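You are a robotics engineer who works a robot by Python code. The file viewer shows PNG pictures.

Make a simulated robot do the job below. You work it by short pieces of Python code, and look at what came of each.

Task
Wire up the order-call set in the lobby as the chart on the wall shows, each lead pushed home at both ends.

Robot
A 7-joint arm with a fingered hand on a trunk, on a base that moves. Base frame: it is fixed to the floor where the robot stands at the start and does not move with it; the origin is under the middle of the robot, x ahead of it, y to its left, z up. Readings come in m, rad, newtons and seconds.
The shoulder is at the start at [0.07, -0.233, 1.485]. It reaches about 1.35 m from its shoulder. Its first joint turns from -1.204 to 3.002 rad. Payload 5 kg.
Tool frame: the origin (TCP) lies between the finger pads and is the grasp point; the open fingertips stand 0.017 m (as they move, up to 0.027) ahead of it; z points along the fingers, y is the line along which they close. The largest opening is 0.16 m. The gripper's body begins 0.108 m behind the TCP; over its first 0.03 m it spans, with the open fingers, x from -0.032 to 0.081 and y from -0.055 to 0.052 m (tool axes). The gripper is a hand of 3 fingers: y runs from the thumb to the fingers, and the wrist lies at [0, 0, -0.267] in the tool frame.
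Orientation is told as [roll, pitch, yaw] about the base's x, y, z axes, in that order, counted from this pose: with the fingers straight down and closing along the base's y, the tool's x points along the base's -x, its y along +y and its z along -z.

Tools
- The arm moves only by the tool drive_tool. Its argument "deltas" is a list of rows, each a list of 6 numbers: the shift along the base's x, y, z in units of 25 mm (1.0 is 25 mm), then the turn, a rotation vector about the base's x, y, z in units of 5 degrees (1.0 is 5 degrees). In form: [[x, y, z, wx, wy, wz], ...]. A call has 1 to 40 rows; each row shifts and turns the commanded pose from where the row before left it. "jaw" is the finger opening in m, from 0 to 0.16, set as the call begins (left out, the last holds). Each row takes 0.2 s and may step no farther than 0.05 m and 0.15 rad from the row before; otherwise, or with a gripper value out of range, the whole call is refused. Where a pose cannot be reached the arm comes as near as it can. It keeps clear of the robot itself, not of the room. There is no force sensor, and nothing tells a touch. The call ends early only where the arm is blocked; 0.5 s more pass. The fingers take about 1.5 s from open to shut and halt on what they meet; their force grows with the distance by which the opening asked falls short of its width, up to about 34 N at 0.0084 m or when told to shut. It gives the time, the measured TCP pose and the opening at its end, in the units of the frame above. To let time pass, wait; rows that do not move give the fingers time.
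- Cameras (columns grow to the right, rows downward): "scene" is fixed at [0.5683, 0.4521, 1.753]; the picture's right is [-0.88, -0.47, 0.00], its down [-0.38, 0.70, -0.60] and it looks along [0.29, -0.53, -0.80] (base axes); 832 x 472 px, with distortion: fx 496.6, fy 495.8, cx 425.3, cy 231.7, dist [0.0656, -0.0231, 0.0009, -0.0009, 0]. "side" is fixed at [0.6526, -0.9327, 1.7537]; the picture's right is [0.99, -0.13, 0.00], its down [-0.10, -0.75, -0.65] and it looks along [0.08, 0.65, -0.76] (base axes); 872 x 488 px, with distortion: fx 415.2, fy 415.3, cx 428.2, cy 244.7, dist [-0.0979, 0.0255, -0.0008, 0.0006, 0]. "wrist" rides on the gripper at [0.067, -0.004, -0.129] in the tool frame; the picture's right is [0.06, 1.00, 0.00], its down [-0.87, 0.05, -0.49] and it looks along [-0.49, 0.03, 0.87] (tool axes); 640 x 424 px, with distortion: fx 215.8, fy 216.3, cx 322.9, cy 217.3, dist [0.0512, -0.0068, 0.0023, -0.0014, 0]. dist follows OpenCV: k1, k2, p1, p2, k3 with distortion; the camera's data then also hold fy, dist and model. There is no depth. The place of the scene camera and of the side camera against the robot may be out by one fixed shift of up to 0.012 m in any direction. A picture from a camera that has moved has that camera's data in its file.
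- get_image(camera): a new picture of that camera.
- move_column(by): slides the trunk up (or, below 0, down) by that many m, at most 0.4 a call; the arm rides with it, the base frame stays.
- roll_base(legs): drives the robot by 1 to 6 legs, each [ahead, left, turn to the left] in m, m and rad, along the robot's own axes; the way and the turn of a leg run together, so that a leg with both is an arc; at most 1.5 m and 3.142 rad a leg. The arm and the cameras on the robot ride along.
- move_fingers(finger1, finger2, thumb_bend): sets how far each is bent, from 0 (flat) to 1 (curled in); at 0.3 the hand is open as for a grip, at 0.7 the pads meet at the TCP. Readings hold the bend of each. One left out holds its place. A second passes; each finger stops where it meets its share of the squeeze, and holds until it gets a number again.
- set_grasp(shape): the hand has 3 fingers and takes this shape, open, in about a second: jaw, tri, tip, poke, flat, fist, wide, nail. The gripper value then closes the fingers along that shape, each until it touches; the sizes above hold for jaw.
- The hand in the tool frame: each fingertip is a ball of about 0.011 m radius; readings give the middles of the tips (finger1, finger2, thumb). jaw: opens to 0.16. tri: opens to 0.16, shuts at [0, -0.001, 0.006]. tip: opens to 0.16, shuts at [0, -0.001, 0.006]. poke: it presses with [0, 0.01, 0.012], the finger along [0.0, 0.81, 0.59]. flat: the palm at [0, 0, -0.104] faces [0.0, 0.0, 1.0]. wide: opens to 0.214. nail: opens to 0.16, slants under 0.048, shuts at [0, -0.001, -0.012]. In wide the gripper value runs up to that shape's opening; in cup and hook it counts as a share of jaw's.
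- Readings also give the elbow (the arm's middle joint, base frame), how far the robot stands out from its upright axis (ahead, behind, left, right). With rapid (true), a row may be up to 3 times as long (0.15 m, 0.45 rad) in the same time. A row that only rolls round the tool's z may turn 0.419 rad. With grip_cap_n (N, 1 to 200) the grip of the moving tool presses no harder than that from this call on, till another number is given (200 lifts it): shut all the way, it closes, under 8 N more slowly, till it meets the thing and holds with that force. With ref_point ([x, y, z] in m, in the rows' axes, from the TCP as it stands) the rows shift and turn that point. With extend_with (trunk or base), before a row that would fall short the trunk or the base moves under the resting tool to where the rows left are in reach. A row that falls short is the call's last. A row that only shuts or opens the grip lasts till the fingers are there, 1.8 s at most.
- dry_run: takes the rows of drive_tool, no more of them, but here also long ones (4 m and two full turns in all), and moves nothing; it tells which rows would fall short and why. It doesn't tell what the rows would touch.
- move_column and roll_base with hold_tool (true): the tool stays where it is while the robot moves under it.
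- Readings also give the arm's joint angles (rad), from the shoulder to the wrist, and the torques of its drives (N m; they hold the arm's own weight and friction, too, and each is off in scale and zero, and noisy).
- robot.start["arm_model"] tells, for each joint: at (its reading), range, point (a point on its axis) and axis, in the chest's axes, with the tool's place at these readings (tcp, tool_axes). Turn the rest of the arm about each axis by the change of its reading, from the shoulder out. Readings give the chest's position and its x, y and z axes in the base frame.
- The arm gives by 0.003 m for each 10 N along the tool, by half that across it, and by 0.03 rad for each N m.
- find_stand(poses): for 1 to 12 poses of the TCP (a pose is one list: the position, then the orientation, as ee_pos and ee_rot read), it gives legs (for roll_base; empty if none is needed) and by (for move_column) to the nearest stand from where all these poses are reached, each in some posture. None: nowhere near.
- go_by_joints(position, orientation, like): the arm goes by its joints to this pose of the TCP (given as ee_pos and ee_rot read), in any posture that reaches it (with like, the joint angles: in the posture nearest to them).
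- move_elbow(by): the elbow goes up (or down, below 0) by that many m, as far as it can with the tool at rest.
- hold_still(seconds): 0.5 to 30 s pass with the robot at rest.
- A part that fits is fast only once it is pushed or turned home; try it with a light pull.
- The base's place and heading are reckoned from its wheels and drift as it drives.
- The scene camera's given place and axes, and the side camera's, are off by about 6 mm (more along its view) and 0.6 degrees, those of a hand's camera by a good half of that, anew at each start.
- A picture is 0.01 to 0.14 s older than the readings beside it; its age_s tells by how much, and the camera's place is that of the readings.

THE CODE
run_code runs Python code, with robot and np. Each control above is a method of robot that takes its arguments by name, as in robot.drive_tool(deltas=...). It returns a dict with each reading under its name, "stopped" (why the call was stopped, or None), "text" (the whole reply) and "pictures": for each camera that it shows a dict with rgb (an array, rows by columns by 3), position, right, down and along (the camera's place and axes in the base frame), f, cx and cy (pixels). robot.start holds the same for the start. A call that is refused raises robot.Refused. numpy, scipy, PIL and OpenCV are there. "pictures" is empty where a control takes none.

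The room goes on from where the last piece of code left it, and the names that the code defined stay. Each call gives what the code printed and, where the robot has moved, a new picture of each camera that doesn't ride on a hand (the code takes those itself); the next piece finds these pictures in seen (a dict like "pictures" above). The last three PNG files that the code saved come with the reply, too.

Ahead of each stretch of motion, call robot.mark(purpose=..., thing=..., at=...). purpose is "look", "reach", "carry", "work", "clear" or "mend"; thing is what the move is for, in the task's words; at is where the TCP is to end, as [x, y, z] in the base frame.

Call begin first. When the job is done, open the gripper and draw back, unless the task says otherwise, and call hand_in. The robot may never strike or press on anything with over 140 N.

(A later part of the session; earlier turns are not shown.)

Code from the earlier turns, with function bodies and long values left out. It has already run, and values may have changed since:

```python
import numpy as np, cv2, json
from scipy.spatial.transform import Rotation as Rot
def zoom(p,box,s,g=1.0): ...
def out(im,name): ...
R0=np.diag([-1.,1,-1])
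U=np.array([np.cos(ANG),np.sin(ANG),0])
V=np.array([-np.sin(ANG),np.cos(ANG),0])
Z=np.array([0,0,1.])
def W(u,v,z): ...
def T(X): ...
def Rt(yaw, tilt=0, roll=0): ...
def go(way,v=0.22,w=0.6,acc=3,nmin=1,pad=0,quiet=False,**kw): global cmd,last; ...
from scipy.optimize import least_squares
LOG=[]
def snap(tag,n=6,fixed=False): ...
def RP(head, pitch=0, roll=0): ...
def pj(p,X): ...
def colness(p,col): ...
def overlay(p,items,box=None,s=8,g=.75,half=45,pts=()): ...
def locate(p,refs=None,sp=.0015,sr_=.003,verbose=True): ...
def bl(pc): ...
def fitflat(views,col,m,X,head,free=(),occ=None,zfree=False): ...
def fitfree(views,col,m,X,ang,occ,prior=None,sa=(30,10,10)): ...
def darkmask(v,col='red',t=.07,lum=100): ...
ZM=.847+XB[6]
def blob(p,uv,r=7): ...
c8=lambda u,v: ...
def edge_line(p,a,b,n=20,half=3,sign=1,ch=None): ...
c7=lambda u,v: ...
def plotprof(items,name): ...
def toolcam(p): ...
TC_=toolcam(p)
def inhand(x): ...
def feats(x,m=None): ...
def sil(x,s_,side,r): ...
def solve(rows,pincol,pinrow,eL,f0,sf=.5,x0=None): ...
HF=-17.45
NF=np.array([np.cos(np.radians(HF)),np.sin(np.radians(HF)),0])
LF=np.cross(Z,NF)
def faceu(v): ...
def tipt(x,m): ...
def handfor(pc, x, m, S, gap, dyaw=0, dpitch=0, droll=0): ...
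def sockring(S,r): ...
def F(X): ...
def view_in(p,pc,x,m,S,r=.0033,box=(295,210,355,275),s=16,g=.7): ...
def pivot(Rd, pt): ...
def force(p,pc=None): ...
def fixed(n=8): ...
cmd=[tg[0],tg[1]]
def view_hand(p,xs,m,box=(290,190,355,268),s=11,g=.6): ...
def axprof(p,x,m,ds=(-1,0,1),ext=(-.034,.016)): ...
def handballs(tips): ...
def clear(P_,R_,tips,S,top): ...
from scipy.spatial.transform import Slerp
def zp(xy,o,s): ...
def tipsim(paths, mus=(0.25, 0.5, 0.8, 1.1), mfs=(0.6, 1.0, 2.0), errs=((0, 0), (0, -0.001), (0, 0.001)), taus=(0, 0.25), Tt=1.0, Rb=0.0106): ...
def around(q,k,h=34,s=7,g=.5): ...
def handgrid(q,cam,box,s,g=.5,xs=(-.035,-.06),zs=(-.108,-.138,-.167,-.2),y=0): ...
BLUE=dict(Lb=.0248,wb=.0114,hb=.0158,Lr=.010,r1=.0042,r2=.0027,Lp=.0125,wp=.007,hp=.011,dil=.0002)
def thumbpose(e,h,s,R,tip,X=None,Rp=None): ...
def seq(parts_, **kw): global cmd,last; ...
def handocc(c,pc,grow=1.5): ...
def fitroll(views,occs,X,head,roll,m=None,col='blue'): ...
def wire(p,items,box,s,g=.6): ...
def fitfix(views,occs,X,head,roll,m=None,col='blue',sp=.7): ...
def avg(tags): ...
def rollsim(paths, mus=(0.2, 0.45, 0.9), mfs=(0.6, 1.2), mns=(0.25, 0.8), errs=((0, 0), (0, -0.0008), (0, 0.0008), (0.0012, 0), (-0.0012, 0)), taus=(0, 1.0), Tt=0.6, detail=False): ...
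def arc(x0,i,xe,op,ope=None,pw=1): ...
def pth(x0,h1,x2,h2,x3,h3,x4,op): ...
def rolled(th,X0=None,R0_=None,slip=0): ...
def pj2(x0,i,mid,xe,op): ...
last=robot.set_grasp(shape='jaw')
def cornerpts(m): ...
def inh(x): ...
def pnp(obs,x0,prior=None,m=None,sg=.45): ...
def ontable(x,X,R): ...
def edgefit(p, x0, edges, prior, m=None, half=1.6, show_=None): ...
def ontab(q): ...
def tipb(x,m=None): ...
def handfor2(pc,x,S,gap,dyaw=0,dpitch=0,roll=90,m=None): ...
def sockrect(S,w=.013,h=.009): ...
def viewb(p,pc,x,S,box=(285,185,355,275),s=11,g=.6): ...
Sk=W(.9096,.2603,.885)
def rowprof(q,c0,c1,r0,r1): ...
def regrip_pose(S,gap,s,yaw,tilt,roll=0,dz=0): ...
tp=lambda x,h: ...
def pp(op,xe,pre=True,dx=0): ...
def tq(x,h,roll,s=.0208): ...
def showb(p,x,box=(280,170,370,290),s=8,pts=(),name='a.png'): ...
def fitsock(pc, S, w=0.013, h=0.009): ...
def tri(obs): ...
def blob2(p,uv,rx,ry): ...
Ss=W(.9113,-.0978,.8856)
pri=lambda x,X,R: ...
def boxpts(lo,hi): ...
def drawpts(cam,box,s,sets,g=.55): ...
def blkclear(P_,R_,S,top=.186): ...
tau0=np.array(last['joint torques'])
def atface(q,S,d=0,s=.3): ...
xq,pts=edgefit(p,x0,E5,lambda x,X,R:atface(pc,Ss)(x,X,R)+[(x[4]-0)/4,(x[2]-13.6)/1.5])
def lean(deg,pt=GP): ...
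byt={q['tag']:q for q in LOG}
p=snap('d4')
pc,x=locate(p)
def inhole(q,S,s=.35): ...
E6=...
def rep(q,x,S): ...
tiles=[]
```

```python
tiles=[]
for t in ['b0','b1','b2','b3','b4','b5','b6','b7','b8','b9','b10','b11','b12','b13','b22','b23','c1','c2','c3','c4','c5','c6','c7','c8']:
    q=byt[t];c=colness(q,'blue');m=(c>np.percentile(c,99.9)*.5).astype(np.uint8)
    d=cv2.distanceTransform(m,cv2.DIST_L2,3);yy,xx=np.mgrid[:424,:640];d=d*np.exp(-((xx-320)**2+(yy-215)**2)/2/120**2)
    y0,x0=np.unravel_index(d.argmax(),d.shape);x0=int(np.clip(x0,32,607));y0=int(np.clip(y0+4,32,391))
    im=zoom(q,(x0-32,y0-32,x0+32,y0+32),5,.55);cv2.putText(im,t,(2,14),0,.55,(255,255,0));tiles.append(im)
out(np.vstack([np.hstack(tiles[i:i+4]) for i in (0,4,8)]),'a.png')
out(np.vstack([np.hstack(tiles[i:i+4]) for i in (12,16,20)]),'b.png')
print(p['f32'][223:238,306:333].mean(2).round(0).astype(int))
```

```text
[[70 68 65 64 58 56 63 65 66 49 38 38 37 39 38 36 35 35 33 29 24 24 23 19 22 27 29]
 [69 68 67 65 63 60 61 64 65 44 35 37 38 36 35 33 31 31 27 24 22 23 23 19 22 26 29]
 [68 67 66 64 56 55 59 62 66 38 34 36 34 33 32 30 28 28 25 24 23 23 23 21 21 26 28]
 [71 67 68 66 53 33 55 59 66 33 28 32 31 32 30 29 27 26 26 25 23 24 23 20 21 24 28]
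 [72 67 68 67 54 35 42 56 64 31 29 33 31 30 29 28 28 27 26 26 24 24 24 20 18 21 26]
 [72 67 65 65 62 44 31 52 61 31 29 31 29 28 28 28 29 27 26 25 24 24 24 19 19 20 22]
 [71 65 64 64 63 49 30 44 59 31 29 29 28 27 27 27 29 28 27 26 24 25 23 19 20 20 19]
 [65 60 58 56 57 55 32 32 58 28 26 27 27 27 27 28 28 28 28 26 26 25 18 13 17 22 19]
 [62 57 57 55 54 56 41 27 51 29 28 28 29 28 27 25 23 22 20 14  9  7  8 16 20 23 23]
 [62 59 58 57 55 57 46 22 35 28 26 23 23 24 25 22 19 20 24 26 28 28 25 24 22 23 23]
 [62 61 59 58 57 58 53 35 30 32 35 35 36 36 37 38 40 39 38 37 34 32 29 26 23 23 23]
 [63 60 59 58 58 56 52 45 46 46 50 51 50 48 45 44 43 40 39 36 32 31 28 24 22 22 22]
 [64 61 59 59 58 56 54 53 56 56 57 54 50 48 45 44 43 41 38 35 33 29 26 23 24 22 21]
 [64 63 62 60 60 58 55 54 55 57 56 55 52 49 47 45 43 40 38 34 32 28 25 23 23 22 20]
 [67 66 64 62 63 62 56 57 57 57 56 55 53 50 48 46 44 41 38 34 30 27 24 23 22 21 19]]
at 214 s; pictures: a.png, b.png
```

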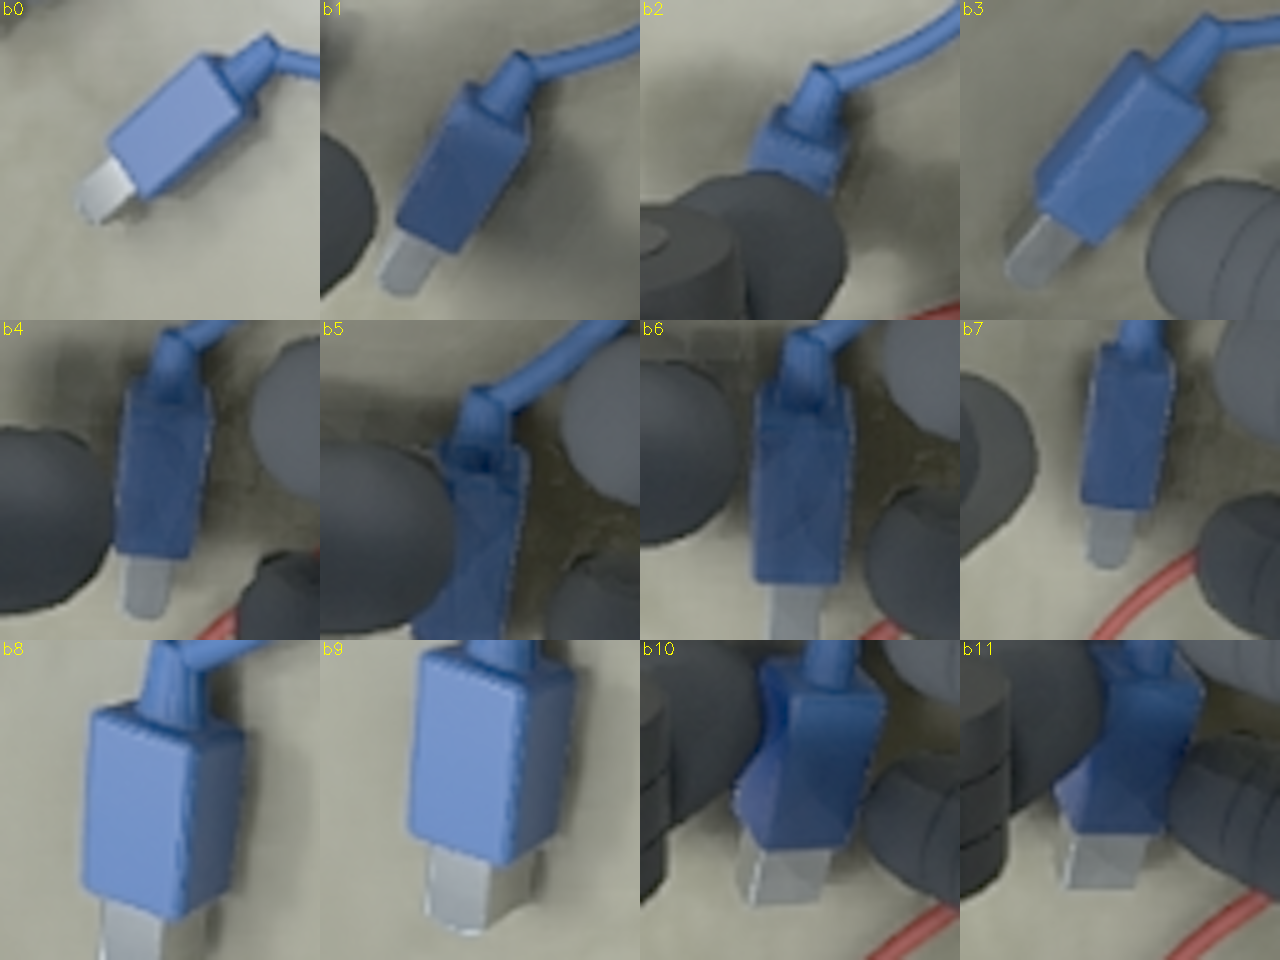

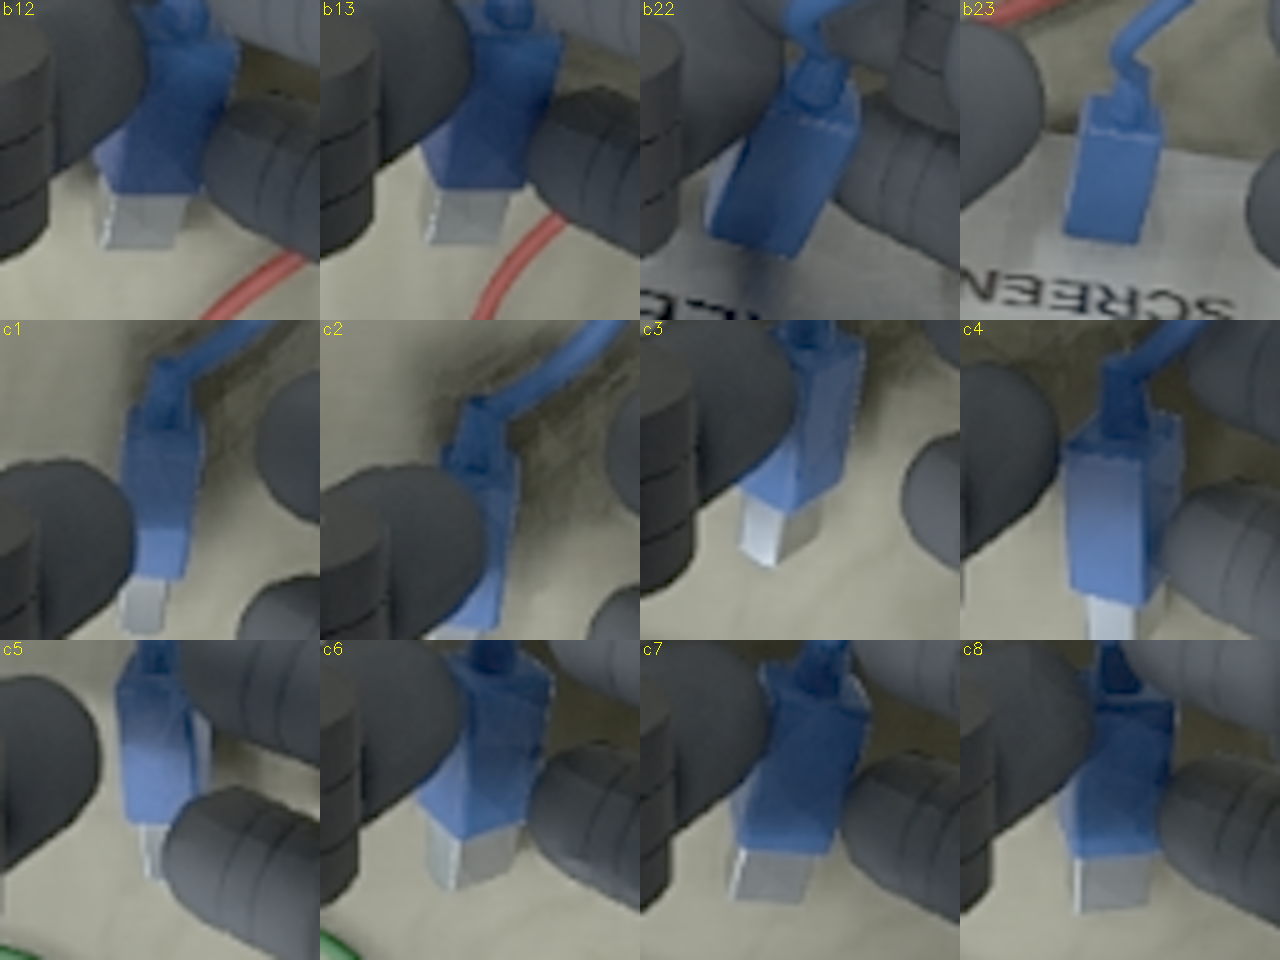

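```python
org={}
for t in ['b0','b1','b2','b3','b4','b5','b6','b7','b8','b9','b10','b11','b12','b13','b22','b23','c1','c2','c3','c4','c5','c6','c7','c8']:
    q=byt[t];c=colness(q,'blue');m=(c>np.percentile(c,99.9)*.5).astype(np.uint8)
    d=cv2.distanceTransform(m,cv2.DIST_L2,3);yy,xx=np.mgrid[:424,:640];d=d*np.exp(-((xx-320)**2+(yy-215)**2)/2/120**2)
    y0,x0=np.unravel_index(d.argmax(),d.shape);org[t]=(int(np.clip(x0,32,607))-32,int(np.clip(y0+4,32,391))-32)
pin={'b0':(108,190),'b1':(90,262),'b3':(85,250),'b4':(147,268),'b6':(155,300),'b7':(150,218),'b8':(150,305),'b9':(155,250),'b10':(145,235),'b11':(145,220),'b12':(145,220),'b13':(145,215),'c1':(143,283),'c2':(135,325),'c3':(140,212),'c4':(160,300),'c5':(155,210),'c6':(150,215),'c7':(130,235),'c8':(155,240)}
tiles=[]
for t,(a,b) in pin.items():
    x0,y0=org[t][0]+a//5,org[t][1]+b//5;im=byt[t]['f32'][y0-14:y0+14,x0-14:x0+14]
    im=cv2.resize(im,None,fx=10,fy=10,interpolation=cv2.INTER_LANCZOS4);lo,hi=np.percentile(im,[1,99.7]);im=np.clip((im-lo)/(hi-lo)*255,0,255).astype(np.uint8)
    cv2.putText(im,t,(2,14),0,.55,(255,255,0));tiles.append(im)
out(np.vstack([np.hstack(tiles[i:i+5]) for i in (0,5,10,15)]),'a.png')
```

```text
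at 214 s; pictures: a.png
```

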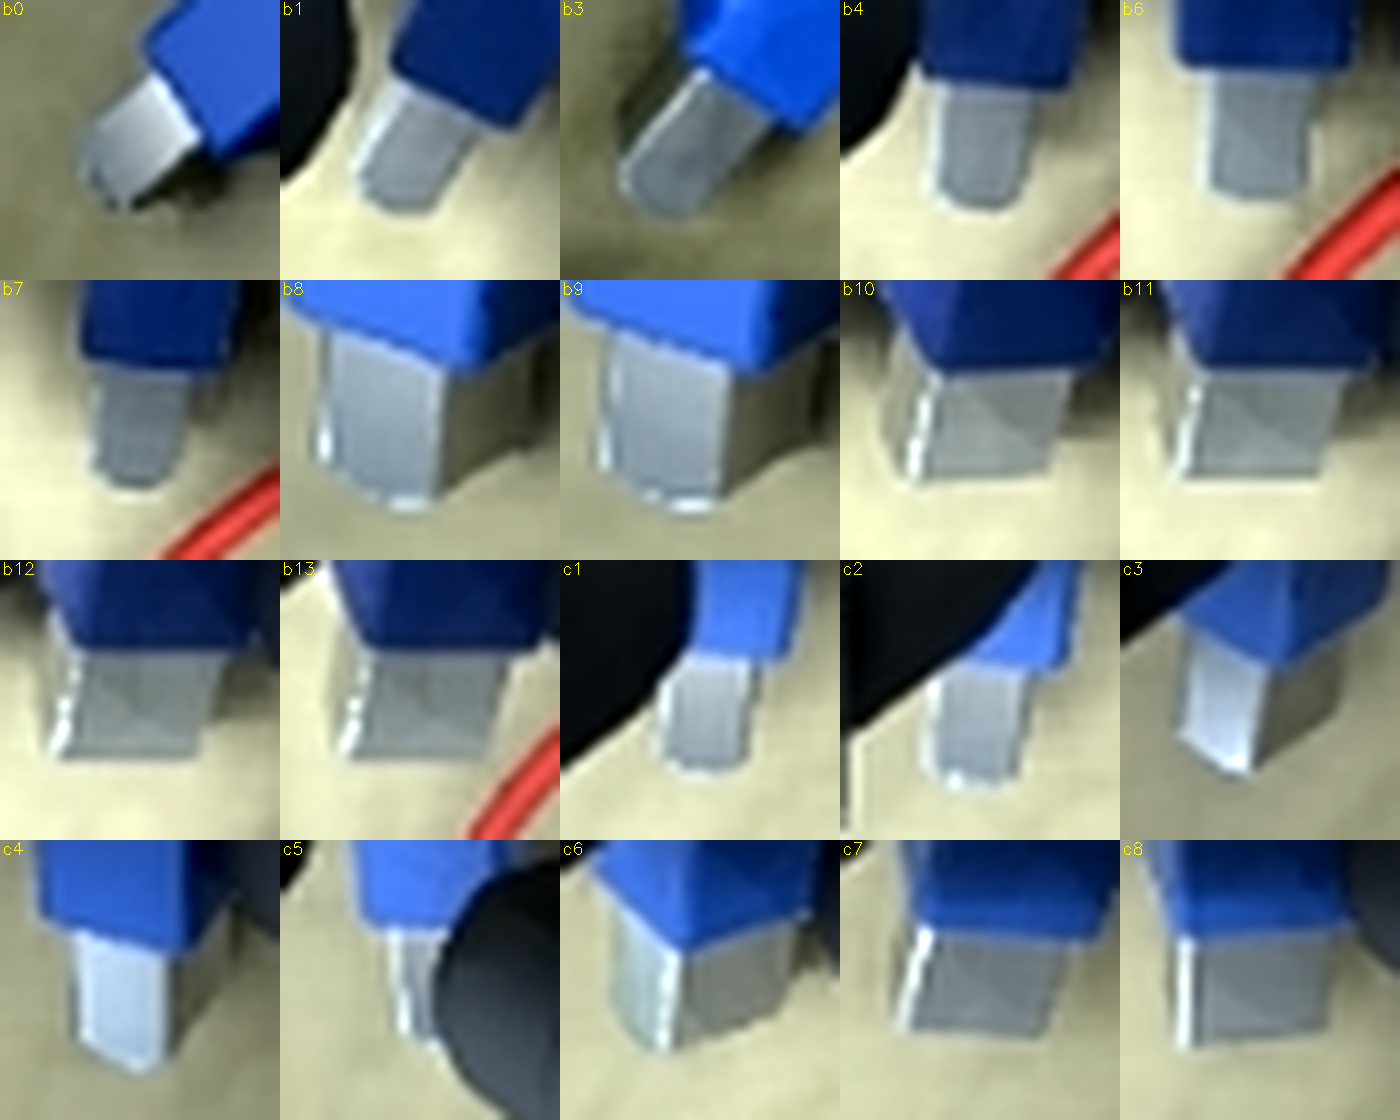

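```python
BLUE.update(hp=.0113,wp=.0075)
go([(cmd[0]-NF*.0072-Z*.0016,cmd[1])],v=.012,acc=1)
p=snap('d5');pc,x=locate(p);print((np.array(last['joint torques'])-tau0).round(2))
viewb(p,pc,np.array([17,-1,14,1.5,4,73.]),Ss,box=(295,175,345,245),s=13)
print(p['f32'][223:241,306:333].mean(2).round(0).astype(int))
```

```text
t 214.7 stop None pos [ 0.8065 -0.3612  0.8985] uvz [ 0.8781 -0.0989  0.8985] rot [ 16.39  -9.05 -20.4 ] 
  err mm(uvz) [-0.4  2.2  2.4] deg [ 0.52  0.32 -0.12] gap 0.0041 bend [0.71, 0.7, 0.68] 
  tips [[0.0155, 0.0066, 0.0061], [-0.0145, 0.012, 0.0054], [-0.0003, -0.0137, 0.0041]] 
  q [1.564, 1.358, -2.098, 1.665, -0.742, 0.079, 0.628] tau [28.01, -0.16, 13.84, -0.55, 1.03, -0.04, -0.2]
d5 443 corr [-0.5 -0.2 -1.1 -1.2 -0.5  0.3] sg [0.1 0.1 0.1 0.7 1.3 0.5] rms 0.13 true-cmd [-0.2  2.   1.2]
[-1.1  -0.38  0.14  0.55 -0.01 -0.01 -0.01]
tip - socket (n,l,z) mm [-2.54  0.64  2.09] yaw,pitch down,roll [-0.3 -5.7 88.9]
[[75 81 77 75 76 75 73 73 70 67 58 48 39 37 36 40 39 39 31 22 27 28 30 31 33 33 34]
 [80 75 73 74 72 69 69 69 67 64 57 47 39 35 35 34 34 36 28 21 27 29 30 31 33 34 35]
 [72 71 70 71 70 69 69 68 66 64 58 52 45 39 34 32 29 31 27 23 27 28 30 32 33 34 36]
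 [71 71 71 72 71 70 71 70 67 60 55 53 40 33 29 24 16 10  5 15 27 28 30 33 33 34 36]
 [71 69 69 65 60 58 55 51 47 43 35 28 11  5  4  4  3  4  4 11 24 28 30 32 34 35 36]
 [70 68 70 61 39 22 17 15 13 12 14 13  9  4  5  6  5  5  5  7 20 26 29 31 34 36 36]
 [70 70 71 66 43  6 10 12 11 12 14 13  9  5  5  5  5  7  8  8 12 24 27 30 33 34 35]
 [68 68 68 65 52  9 10  9  8 12 15 12  9  5  4  4  5  7 10 10  9 18 25 29 31 32 33]
 [68 67 67 69 58 33 11  8  8 10 11  9  7  5  5  6  5  6  9  9  8 11 23 24 28 30 30]
 [68 67 67 67 57 44 11  8  8  9  8  6  6  4  3  5  3  5  5  6  5  7 19 24 24 27 29]
 [71 71 71 70 68 53 21  8 10  8  7  6  4  3  4  4  3  4  8 14 18 21 24 25 25 23 24]
 [72 71 71 69 69 53 32  8 10 10 10 12 11 17 27 33 36 35 32 30 27 27 27 28 29 26 21]
 [72 70 70 70 69 63 41 23 30 38 44 51 52 49 50 45 42 40 36 34 30 29 28 28 28 29 28]
 [71 71 70 70 70 68 60 58 61 60 58 56 53 52 51 48 44 40 36 34 32 30 28 28 29 30 30]
 [71 71 71 70 71 68 66 67 67 64 60 55 54 51 48 46 43 40 36 33 31 29 29 29 29 29 30]
 [73 72 73 74 73 68 69 68 66 62 58 56 56 53 51 48 44 42 37 34 32 30 28 29 27 27 26]
 [74 72 72 72 74 73 68 68 65 62 62 60 57 53 51 50 46 43 39 35 33 32 28 28 29 27 26]
 [72 70 70 72 73 71 67 67 65 63 62 59 56 51 50 47 43 41 38 36 32 31 30 29 28 25 24]]
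at 215 s; pictures: scene, side, a.png
```

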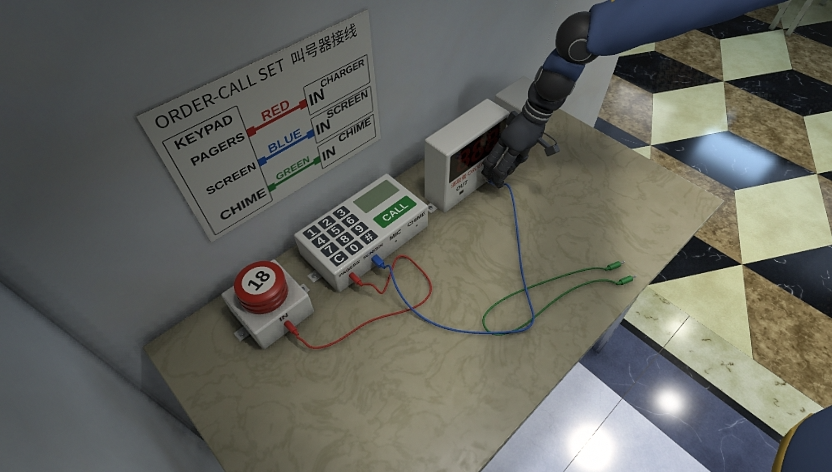

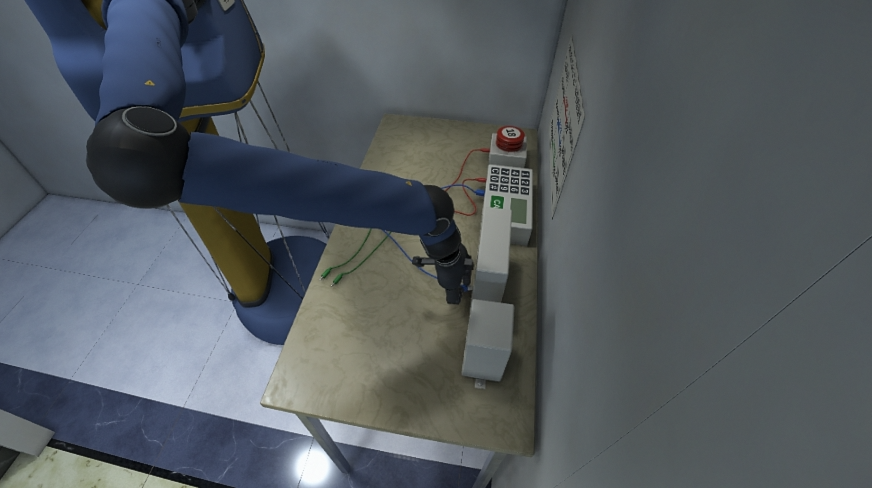

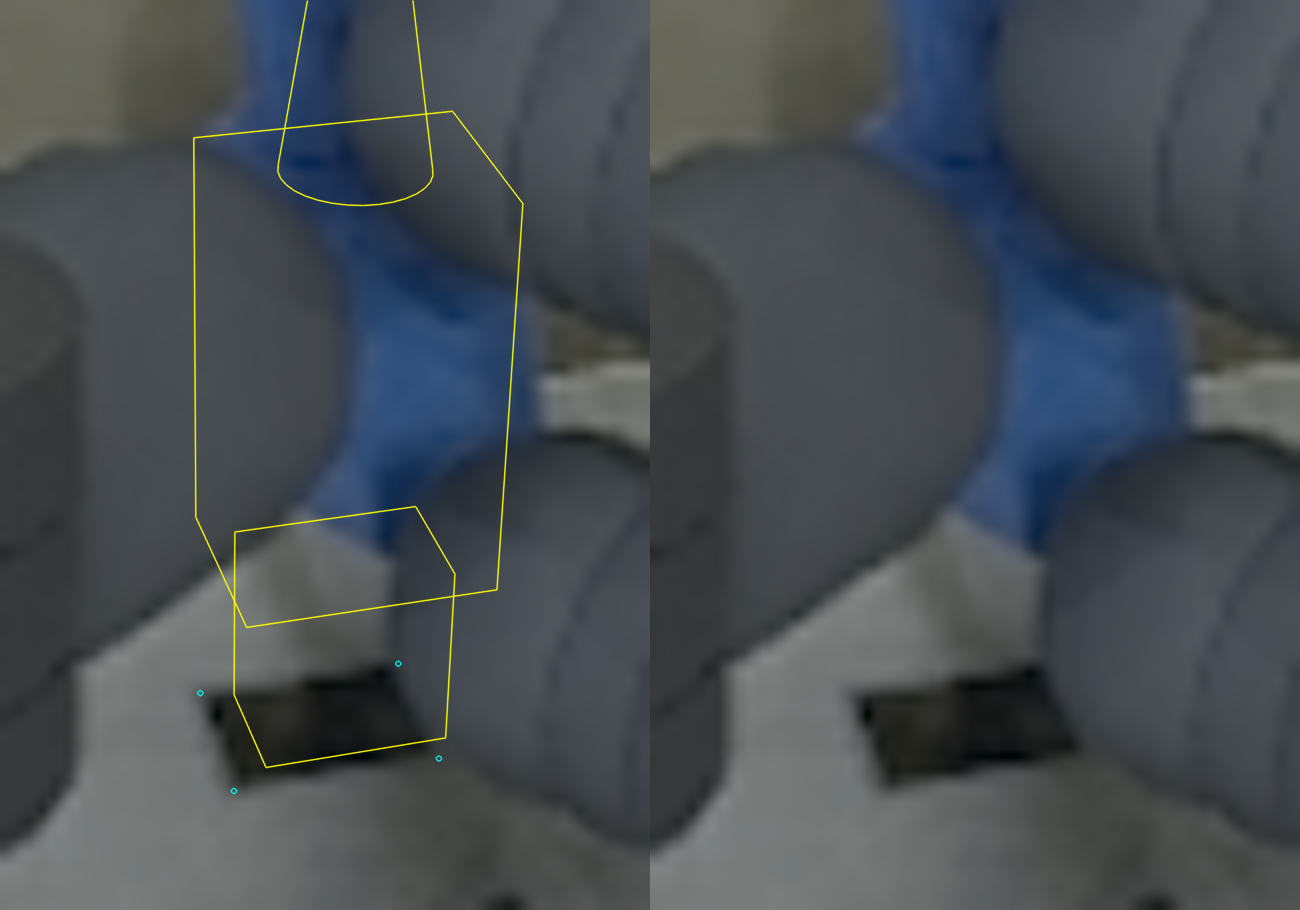

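```python
p=snap('d5b',n=8,fixed=True);pc,x=locate(p)
sc,sd=fixed(10)
out(np.hstack([zoom(p,(270,150,380,270),7,.5),cv2.resize(zoom(sd,(440,270,490,320),12,.5),(840,840))]),'a.png')
out(zoom(sc,(470,150,540,220),12,.5),'b.png')
print(bl(pc)@np.c_[U,V,Z])
```

```text
d5b 449 corr [-0.5 -0.2 -1.1 -1.2 -0.7  0.3] sg [0.1 0.1 0.1 0.7 1.3 0.5] rms 0.13 true-cmd [-0.2  2.   1.2]
[[ 0.8634 -0.0905  0.891 ]
 [ 0.8929 -0.0869  0.8979]
 [ 0.8787 -0.1113  0.8897]]
at 215 s; pictures: a.png, b.png
```

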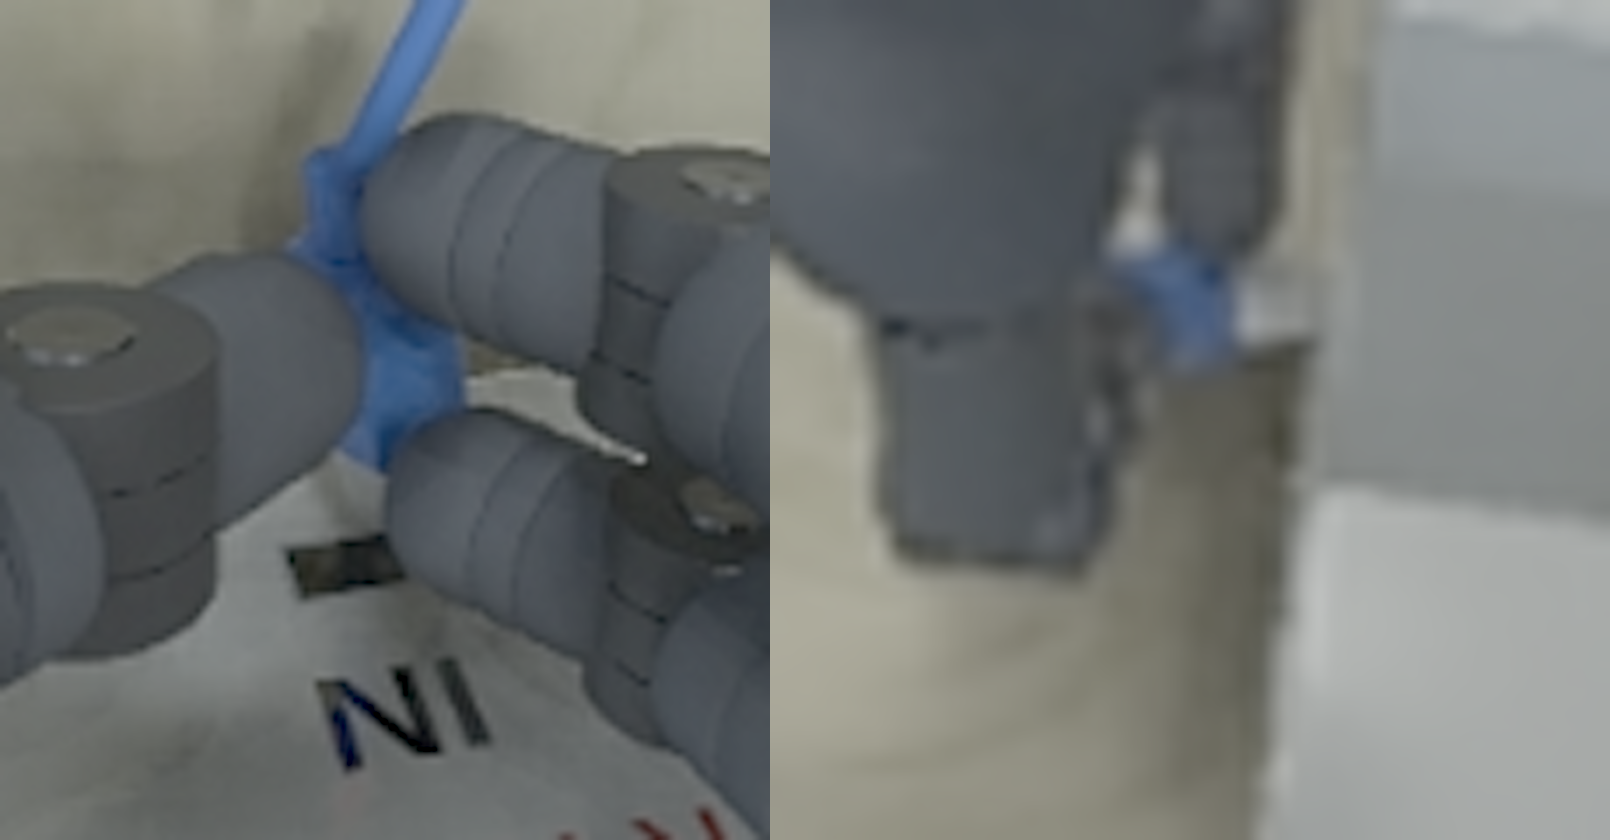

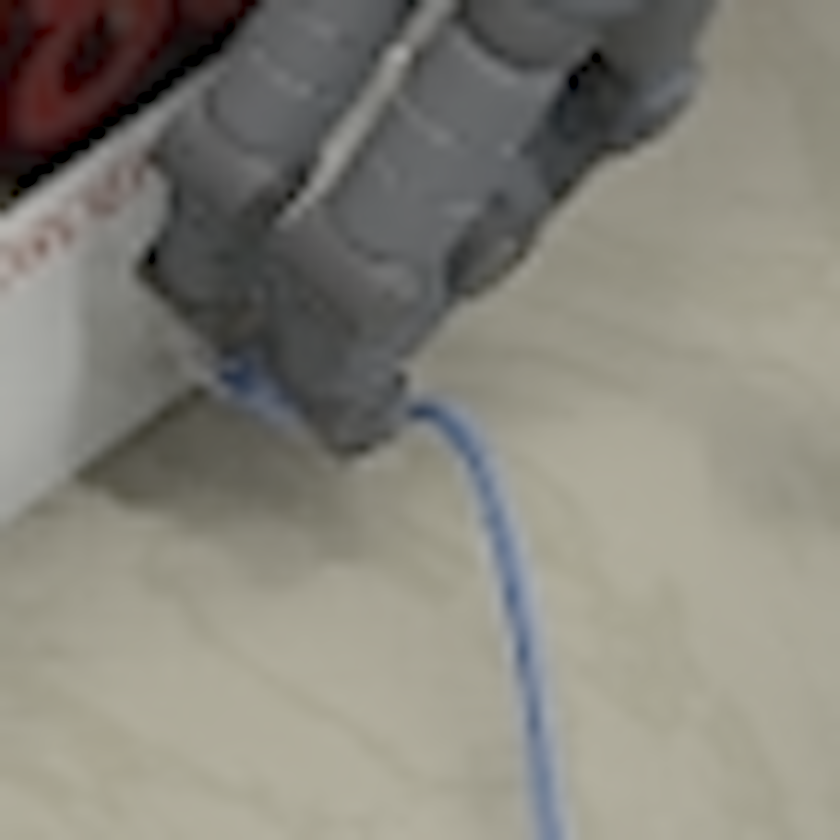

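```python
import linecache
ks=[k for k in linecache.cache if k.startswith('<') or 'piece' in k or 'code' in k]
print(len(ks),ks[-3:])
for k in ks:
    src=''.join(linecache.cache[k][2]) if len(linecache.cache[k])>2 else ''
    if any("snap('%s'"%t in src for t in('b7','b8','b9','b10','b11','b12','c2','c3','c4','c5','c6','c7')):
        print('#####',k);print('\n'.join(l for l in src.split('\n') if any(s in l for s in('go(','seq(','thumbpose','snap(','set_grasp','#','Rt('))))
for t in ['b6','b7','b8','b9','b10','b11','b12','c1','c2','c3','c4','c5','c6','c7','c8']:
    q=byt[t];e=Rot.from_matrix(q['R']@R0.T).as_euler('ZXY',degrees=True);B=(q['ee']+q['tips']@q['R'].T)
    print(t,T(q['ee']).round(4),e.round(1),'tips y',(q['tips'][:,1]*1000).round(1),'h',((B[:,2]-ZM)*1000).round(1))
```

```text
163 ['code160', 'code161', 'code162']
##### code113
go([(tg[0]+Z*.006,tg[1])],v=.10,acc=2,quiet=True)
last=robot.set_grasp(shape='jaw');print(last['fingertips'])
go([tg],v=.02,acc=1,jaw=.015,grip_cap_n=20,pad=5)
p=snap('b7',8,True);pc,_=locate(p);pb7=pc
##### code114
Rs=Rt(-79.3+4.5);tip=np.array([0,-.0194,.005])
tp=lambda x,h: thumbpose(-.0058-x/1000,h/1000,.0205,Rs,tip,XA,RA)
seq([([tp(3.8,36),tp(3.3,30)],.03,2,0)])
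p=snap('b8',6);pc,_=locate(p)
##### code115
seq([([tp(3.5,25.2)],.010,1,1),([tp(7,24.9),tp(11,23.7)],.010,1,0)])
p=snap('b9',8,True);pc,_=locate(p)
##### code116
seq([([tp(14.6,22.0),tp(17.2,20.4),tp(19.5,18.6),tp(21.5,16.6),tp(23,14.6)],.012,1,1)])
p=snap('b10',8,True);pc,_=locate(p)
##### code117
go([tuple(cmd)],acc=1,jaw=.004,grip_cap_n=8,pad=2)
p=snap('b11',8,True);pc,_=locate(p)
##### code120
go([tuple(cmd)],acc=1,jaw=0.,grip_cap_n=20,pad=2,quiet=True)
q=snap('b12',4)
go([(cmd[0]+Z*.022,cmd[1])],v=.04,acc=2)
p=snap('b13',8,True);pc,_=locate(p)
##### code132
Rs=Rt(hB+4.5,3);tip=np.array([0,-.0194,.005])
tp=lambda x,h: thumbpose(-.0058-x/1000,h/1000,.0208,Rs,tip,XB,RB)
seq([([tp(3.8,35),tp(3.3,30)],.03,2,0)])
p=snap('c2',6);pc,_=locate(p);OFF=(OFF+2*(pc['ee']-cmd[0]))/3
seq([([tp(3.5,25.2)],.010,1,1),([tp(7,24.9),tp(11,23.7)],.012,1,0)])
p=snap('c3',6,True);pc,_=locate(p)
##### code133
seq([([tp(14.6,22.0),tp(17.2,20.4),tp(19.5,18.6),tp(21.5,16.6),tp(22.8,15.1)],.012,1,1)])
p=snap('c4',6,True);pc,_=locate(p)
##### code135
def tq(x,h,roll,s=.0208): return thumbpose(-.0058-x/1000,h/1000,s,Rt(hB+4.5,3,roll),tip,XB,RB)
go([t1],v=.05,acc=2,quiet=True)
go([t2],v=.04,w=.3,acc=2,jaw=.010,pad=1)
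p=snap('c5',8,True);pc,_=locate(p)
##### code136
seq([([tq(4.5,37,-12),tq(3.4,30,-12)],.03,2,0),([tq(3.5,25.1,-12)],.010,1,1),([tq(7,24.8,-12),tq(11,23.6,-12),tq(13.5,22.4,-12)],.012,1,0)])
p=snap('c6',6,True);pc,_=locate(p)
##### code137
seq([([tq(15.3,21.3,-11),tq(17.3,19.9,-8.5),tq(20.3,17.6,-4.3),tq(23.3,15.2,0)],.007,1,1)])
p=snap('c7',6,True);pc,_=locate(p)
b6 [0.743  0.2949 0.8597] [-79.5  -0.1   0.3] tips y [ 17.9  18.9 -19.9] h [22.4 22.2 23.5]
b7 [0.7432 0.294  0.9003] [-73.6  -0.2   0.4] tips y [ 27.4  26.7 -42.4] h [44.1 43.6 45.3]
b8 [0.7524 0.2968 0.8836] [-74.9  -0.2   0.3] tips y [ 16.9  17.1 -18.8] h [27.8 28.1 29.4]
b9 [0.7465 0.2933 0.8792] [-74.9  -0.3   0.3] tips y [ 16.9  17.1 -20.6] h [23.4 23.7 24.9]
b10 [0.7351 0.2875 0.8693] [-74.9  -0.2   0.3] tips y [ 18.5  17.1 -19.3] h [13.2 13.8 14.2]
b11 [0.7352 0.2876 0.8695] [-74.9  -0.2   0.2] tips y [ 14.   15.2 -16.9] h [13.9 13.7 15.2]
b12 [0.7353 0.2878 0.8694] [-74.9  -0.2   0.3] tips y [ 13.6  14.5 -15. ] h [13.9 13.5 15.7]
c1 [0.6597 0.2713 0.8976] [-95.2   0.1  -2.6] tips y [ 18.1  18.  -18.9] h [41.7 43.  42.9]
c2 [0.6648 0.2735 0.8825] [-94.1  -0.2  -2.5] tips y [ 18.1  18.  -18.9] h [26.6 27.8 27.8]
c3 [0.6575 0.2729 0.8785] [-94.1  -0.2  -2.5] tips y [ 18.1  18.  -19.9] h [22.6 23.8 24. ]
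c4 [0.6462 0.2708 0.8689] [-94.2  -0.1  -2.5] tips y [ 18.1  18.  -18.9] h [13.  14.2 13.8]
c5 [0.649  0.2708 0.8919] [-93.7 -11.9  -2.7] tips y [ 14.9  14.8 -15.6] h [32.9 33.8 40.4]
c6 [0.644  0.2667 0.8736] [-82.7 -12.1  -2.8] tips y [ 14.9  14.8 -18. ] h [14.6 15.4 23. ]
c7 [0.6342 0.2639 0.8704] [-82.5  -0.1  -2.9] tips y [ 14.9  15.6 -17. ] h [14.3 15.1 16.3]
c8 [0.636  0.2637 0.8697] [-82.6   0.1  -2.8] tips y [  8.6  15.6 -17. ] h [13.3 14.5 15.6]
at 215 s; pictures: none, as the robot has not moved
```

```python
E7=[('fL','fQ',.45,.9),('rP','fP',.4,.62),('rL','rO',.08,.22),('bL','tL',.3,.85)]
def ends(x,X,R):
    D=cornerpts(BLUE);o=(295,175)
    r=list((pj(TC_,X+R@D['rL'])-zp((205,130),o,13))/.7)+list((pj(TC_,X+R@D['fQ'])-zp((392,560),o,13))/.8)
    e=pj(TC_,X+R@D['end']);r+=list((e-zp((335,165),(270,150),7))/1.2)
    return r+[(x[2]-17)/3,(x[4]-6)/6]
xq,pts=edgefit(p,[16,2,17,14,6,45],E7,ends)
rep(pc,xq,Ss)
showb(p,xq,box=(290,165,350,245),s=11,pts=pts)
X,R=inh(xq);Xw=pc['ee']+pc['R']@X;Rw=pc['R']@R
out(np.hstack([overlay(sd,[(BLUE,Xw,Rw)],half=14,s=24,g=.5),overlay(sc,[(BLUE,Xw,Rw)],half=14,s=24,g=.5)]),'b.png')
```

```text
[15.   1.4 20.7  5.8 14.8 61.7] sg [1.5 0.4 1.9 1.3 4.6 4.5] {'fLfQ': 0.23, 'rPfP': 0.01, 'rLrO': -0.02, 'bLtL': 0.04}
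   front-socket [-15.4   4.9  -5.1] yaw,pitch down,roll [ 6.6  3.5 76.8]
at 215 s; pictures: a.png, b.png
```

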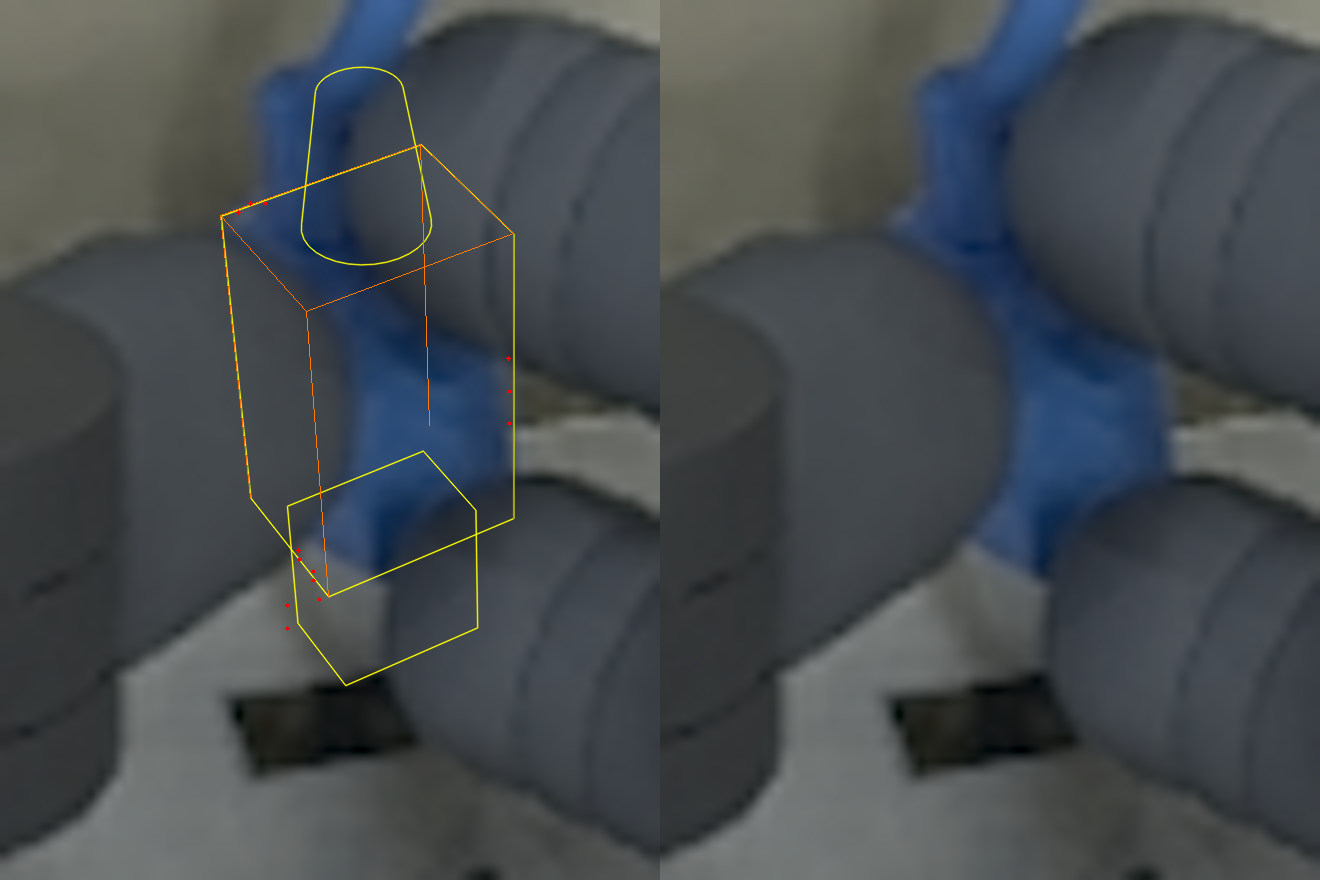

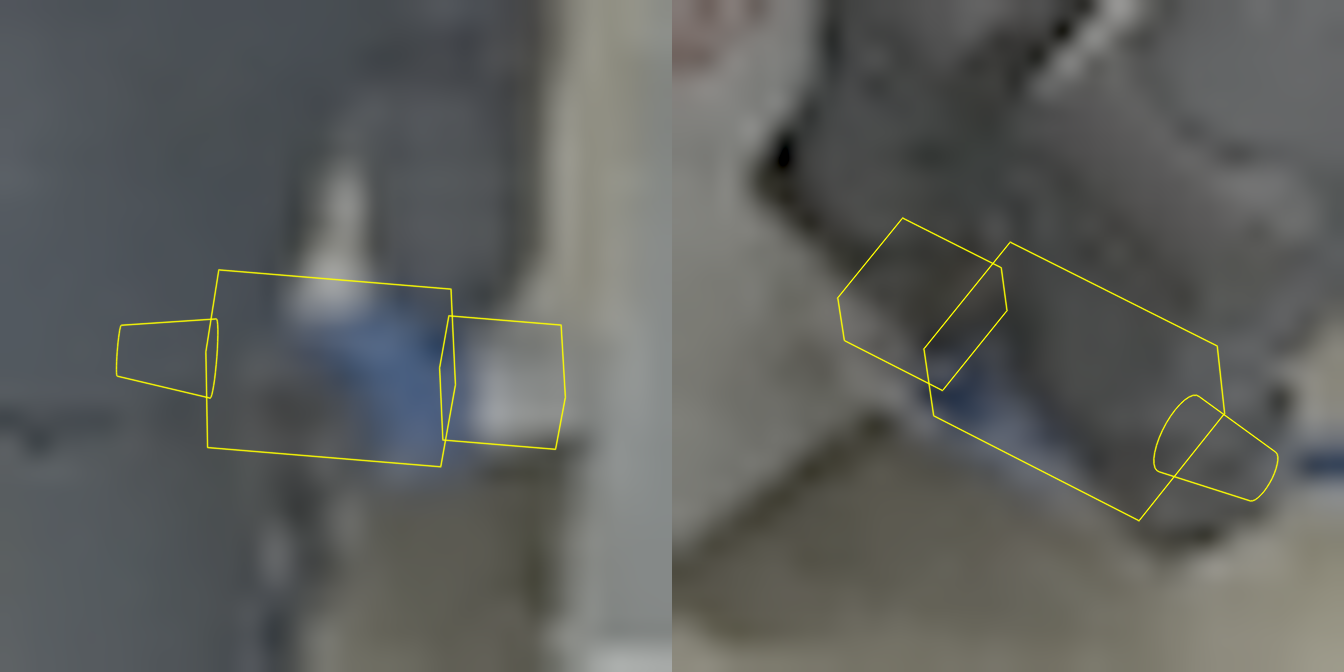

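```python
def boxdist(c,X,R,m=BLUE):
    q=R.T@(c-X)+[m['Lb']/2,0,0];d=np.abs(q)-[m['Lb']/2,m['wb']/2,m['hb']/2]
    return np.linalg.norm(np.clip(d,0,None))+min(d.max(),0)
o=(290,165);D=cornerpts(BLUE);D.update({'b'+k[1]:D[k]*[0,1,1] for k in list(D) if k[0]=='t'})
def f(x):
    X,R=inh(x);P=lambda k:pj(TC_,X+R@D[k])
    def ln(a,b,xy):
        A,B=P(a),P(b);n=np.array([-(B-A)[1],(B-A)[0]]);return (zp(xy,o,11)-A)@n/np.linalg.norm(n)
    r=list((P('end')-zp((290,85),o,11))/1.)+list((P('rL')-zp((225,215),o,11))/.6)
    r+=[ln('fL','fQ',(305,540))/.3,ln('fL','fQ',(378,578))/.3,ln('rP','fP',(500,365))/.5,ln('rP','fP',(512,455))/.5,ln('bL','tL',(300,575))/.7,ln('bL','tL',(345,665))/.7,ln('rL','rO',(255,190))/.5]
    r+=[(boxdist(t,X,R)*1000-rr)/1.5 for t,rr in zip(p['tips'][1:],(8.5,8.5))]
    return np.array(r)
for x0 in([15,2,18,15,8,35],[15,2,18,20,0,20],[15,2,20,12,15,45]):
    r=least_squares(f,x0);print(r.x.round(1),r.cost.round(1),r.fun.round(1),np.sqrt(np.diag(np.linalg.inv(r.jac.T@r.jac))).round(1))
xq=r.x;rep(pc,xq,Ss);X,R=inh(xq);print([round(boxdist(t,X,R)*1000,1) for t in p['tips']])
showb(p,xq,box=(290,165,350,245),s=11)
```

```text
[13.   1.9 19.7 10.7 13.1 43.4] 21.1 [ 2.9 -2.3 -3.5  1.9 -0.1  0.   1.2  0.8  1.5 -2.   0.1  1.8  1. ] [0.9 0.3 1.3 0.8 2.4 2.7]
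[13.   1.9 19.7 10.7 13.1 43.4] 21.1 [ 2.9 -2.3 -3.5  1.9 -0.1  0.   1.2  0.8  1.5 -2.   0.1  1.8  1. ] [0.9 0.3 1.3 0.8 2.4 2.7]
[13.   1.9 19.7 10.7 13.1 43.4] 21.1 [ 2.9 -2.3 -3.5  1.9 -0.1  0.   1.2  0.8  1.5 -2.   0.1  1.8  1. ] [0.9 0.3 1.3 0.8 2.4 2.7]
   front-socket [-17.5   5.2  -4.3] yaw,pitch down,roll [10.7  0.7 57.5]
[np.float64(7.7), np.float64(11.2), np.float64(9.9)]
at 215 s; pictures: a.png
```

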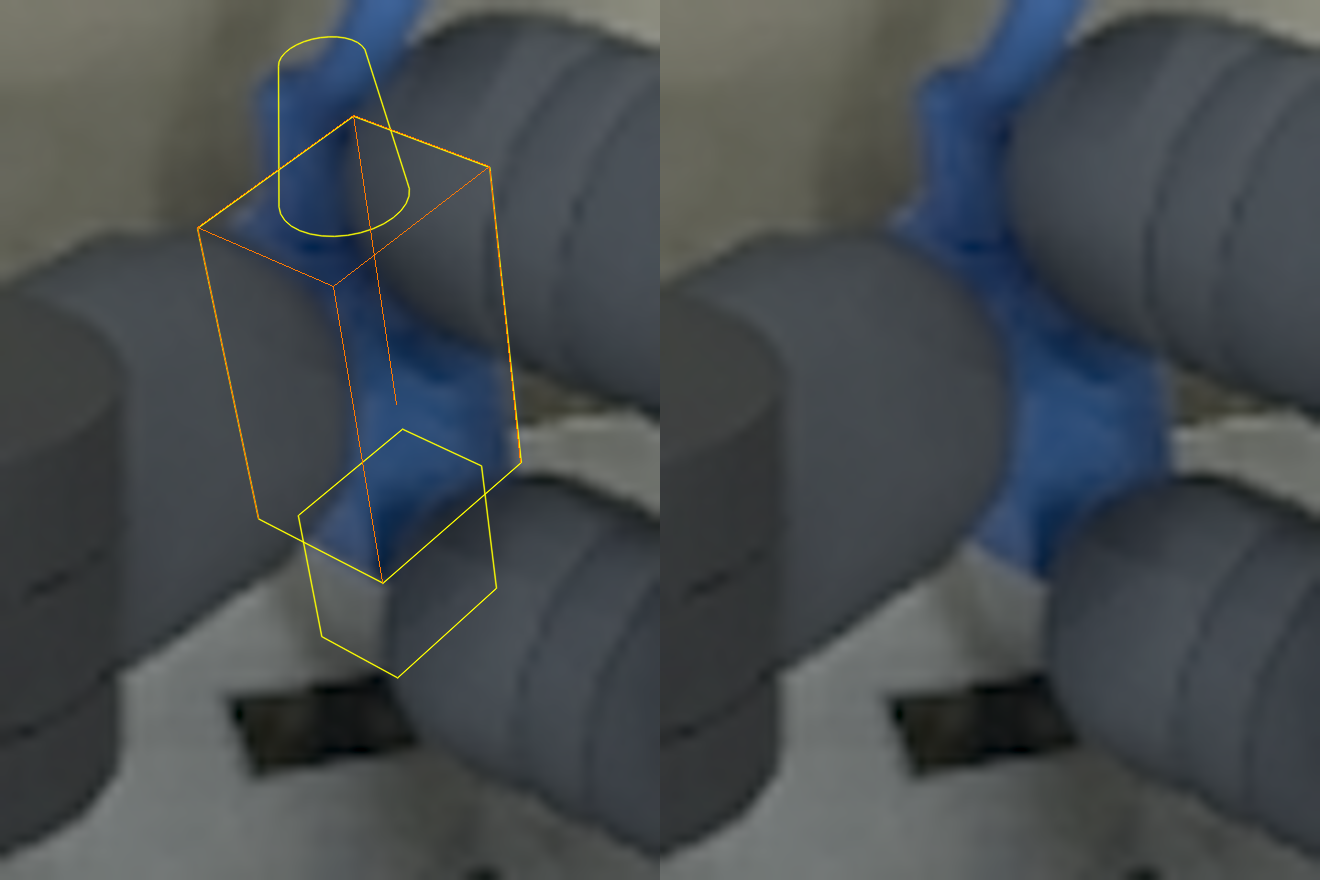

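```python
OFF=np.array(W(-.0003,.0022,.0011))
X,R=inh(xq);R_=Rt(HF-10,9,24)
low=min((R_@(X+R@D[k]))[2] for k in D if k[0] in 'rft')
th=(p['tips']@R_.T)[:,2]
print('plug low',low,'balls',th, Rot.from_matrix(RP(HF).T@R_@R).as_euler('ZYX',degrees=True))
h=max(-low-.0005,-th.min()+.0148);print(h)
P_=W(.795,-.085,ZM+h)-OFF
robot.mark(purpose='mend',thing='blue lead, second plug: lay it down to grip it anew',at=[float(a) for a in P_])
sl=Slerp([0,1],Rot.from_matrix([cmd[1],R_]))
seq([([(cmd[0]-NF*.03-Z*.002,sl(.3).as_matrix()),(P_+Z*.007+NF*.004,R_),(P_,R_)],.06,3,0)])
p=snap('e0',6,True);pc,x=locate(p);print(((bl(pc)[:,2]-ZM)*1000).round(1))
showb(p,xq,box=(290,165,350,245),s=11)
```

```text
plug low -0.023492429907433728 balls [-0.005   0.0021 -0.0092] [ 1.2066 -0.3615 65.3375]
0.0240288416198323
t 217.3 stop None pos [ 0.7336 -0.3222  0.8768] uvz [ 0.7968 -0.0839  0.8768] rot [ 24.87  -8.59 -31.46] 
  err mm(uvz) [1.5 3.3 4.5] deg [ 0.31 -0.63 -0.23] gap 0.0002 bend [0.71, 0.72, 0.7] 
  tips [[0.0149, 0.0074, 0.0078], [-0.0152, 0.0069, 0.0041], [-0.0002, -0.0091, 0.0028]] 
  q [1.454, 1.492, -2.091, 1.829, -0.539, 0.033, 0.771] tau [12.59, 5.22, 7.0, 1.42, -0.94, 0.24, -0.23]
e0 585 corr [-0.4 -0.5  0.4  1.4  0.5  2.7] sg [0.1 0.1 0.1 0.3 0.5 0.4] rms 0.13 true-cmd [2.  2.2 4.9]
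[21.7 29.2 21.5]
Traceback (most recent call last):
  File "code103", line 21, in wire
    im=overlay(p,items,box=box,s=s,g=g);f=lambda uv:tuple(int(a) for a in (uv-box[:2]+.5)*s-.5)
  File "code27", line 42, in overlay
    for q in parts(m):
             ~~~~~^^^
  File "code27", line 13, in parts
    return [(rect(0,m['wb'],m['hb']),rect(-m['Lb'],m['wb'],m['hb'])),(ring(-m['Lb'],m['r1']),ring(-m['Lb']-m['Lr'],m['r2'])),(rect(0,m['wp'],m['hp'],m.get('dz',0)),rect(m['Lp'],m['wp'],m['hp'],m.get('dz',0)))]
                                                                      ~~~~^^^^^^^^^^^^^^^^^^
  File "code27", line 9, in ring
    def ring(s_,r): return np.c_[np.full(32,s_),r*np.cos(th),r*np.sin(th)]
                           ~~~~~^^^^^^^^^^^^^^^^^^^^^^^^^^^^^^^^^^^^^^^^^^
ValueError: all the input array dimensions except for the concatenation axis must match exactly, but along dimension 0, the array at index 0 has size 32 and the array at index 1 has size 3
at 217 s; pictures: scene, side
```

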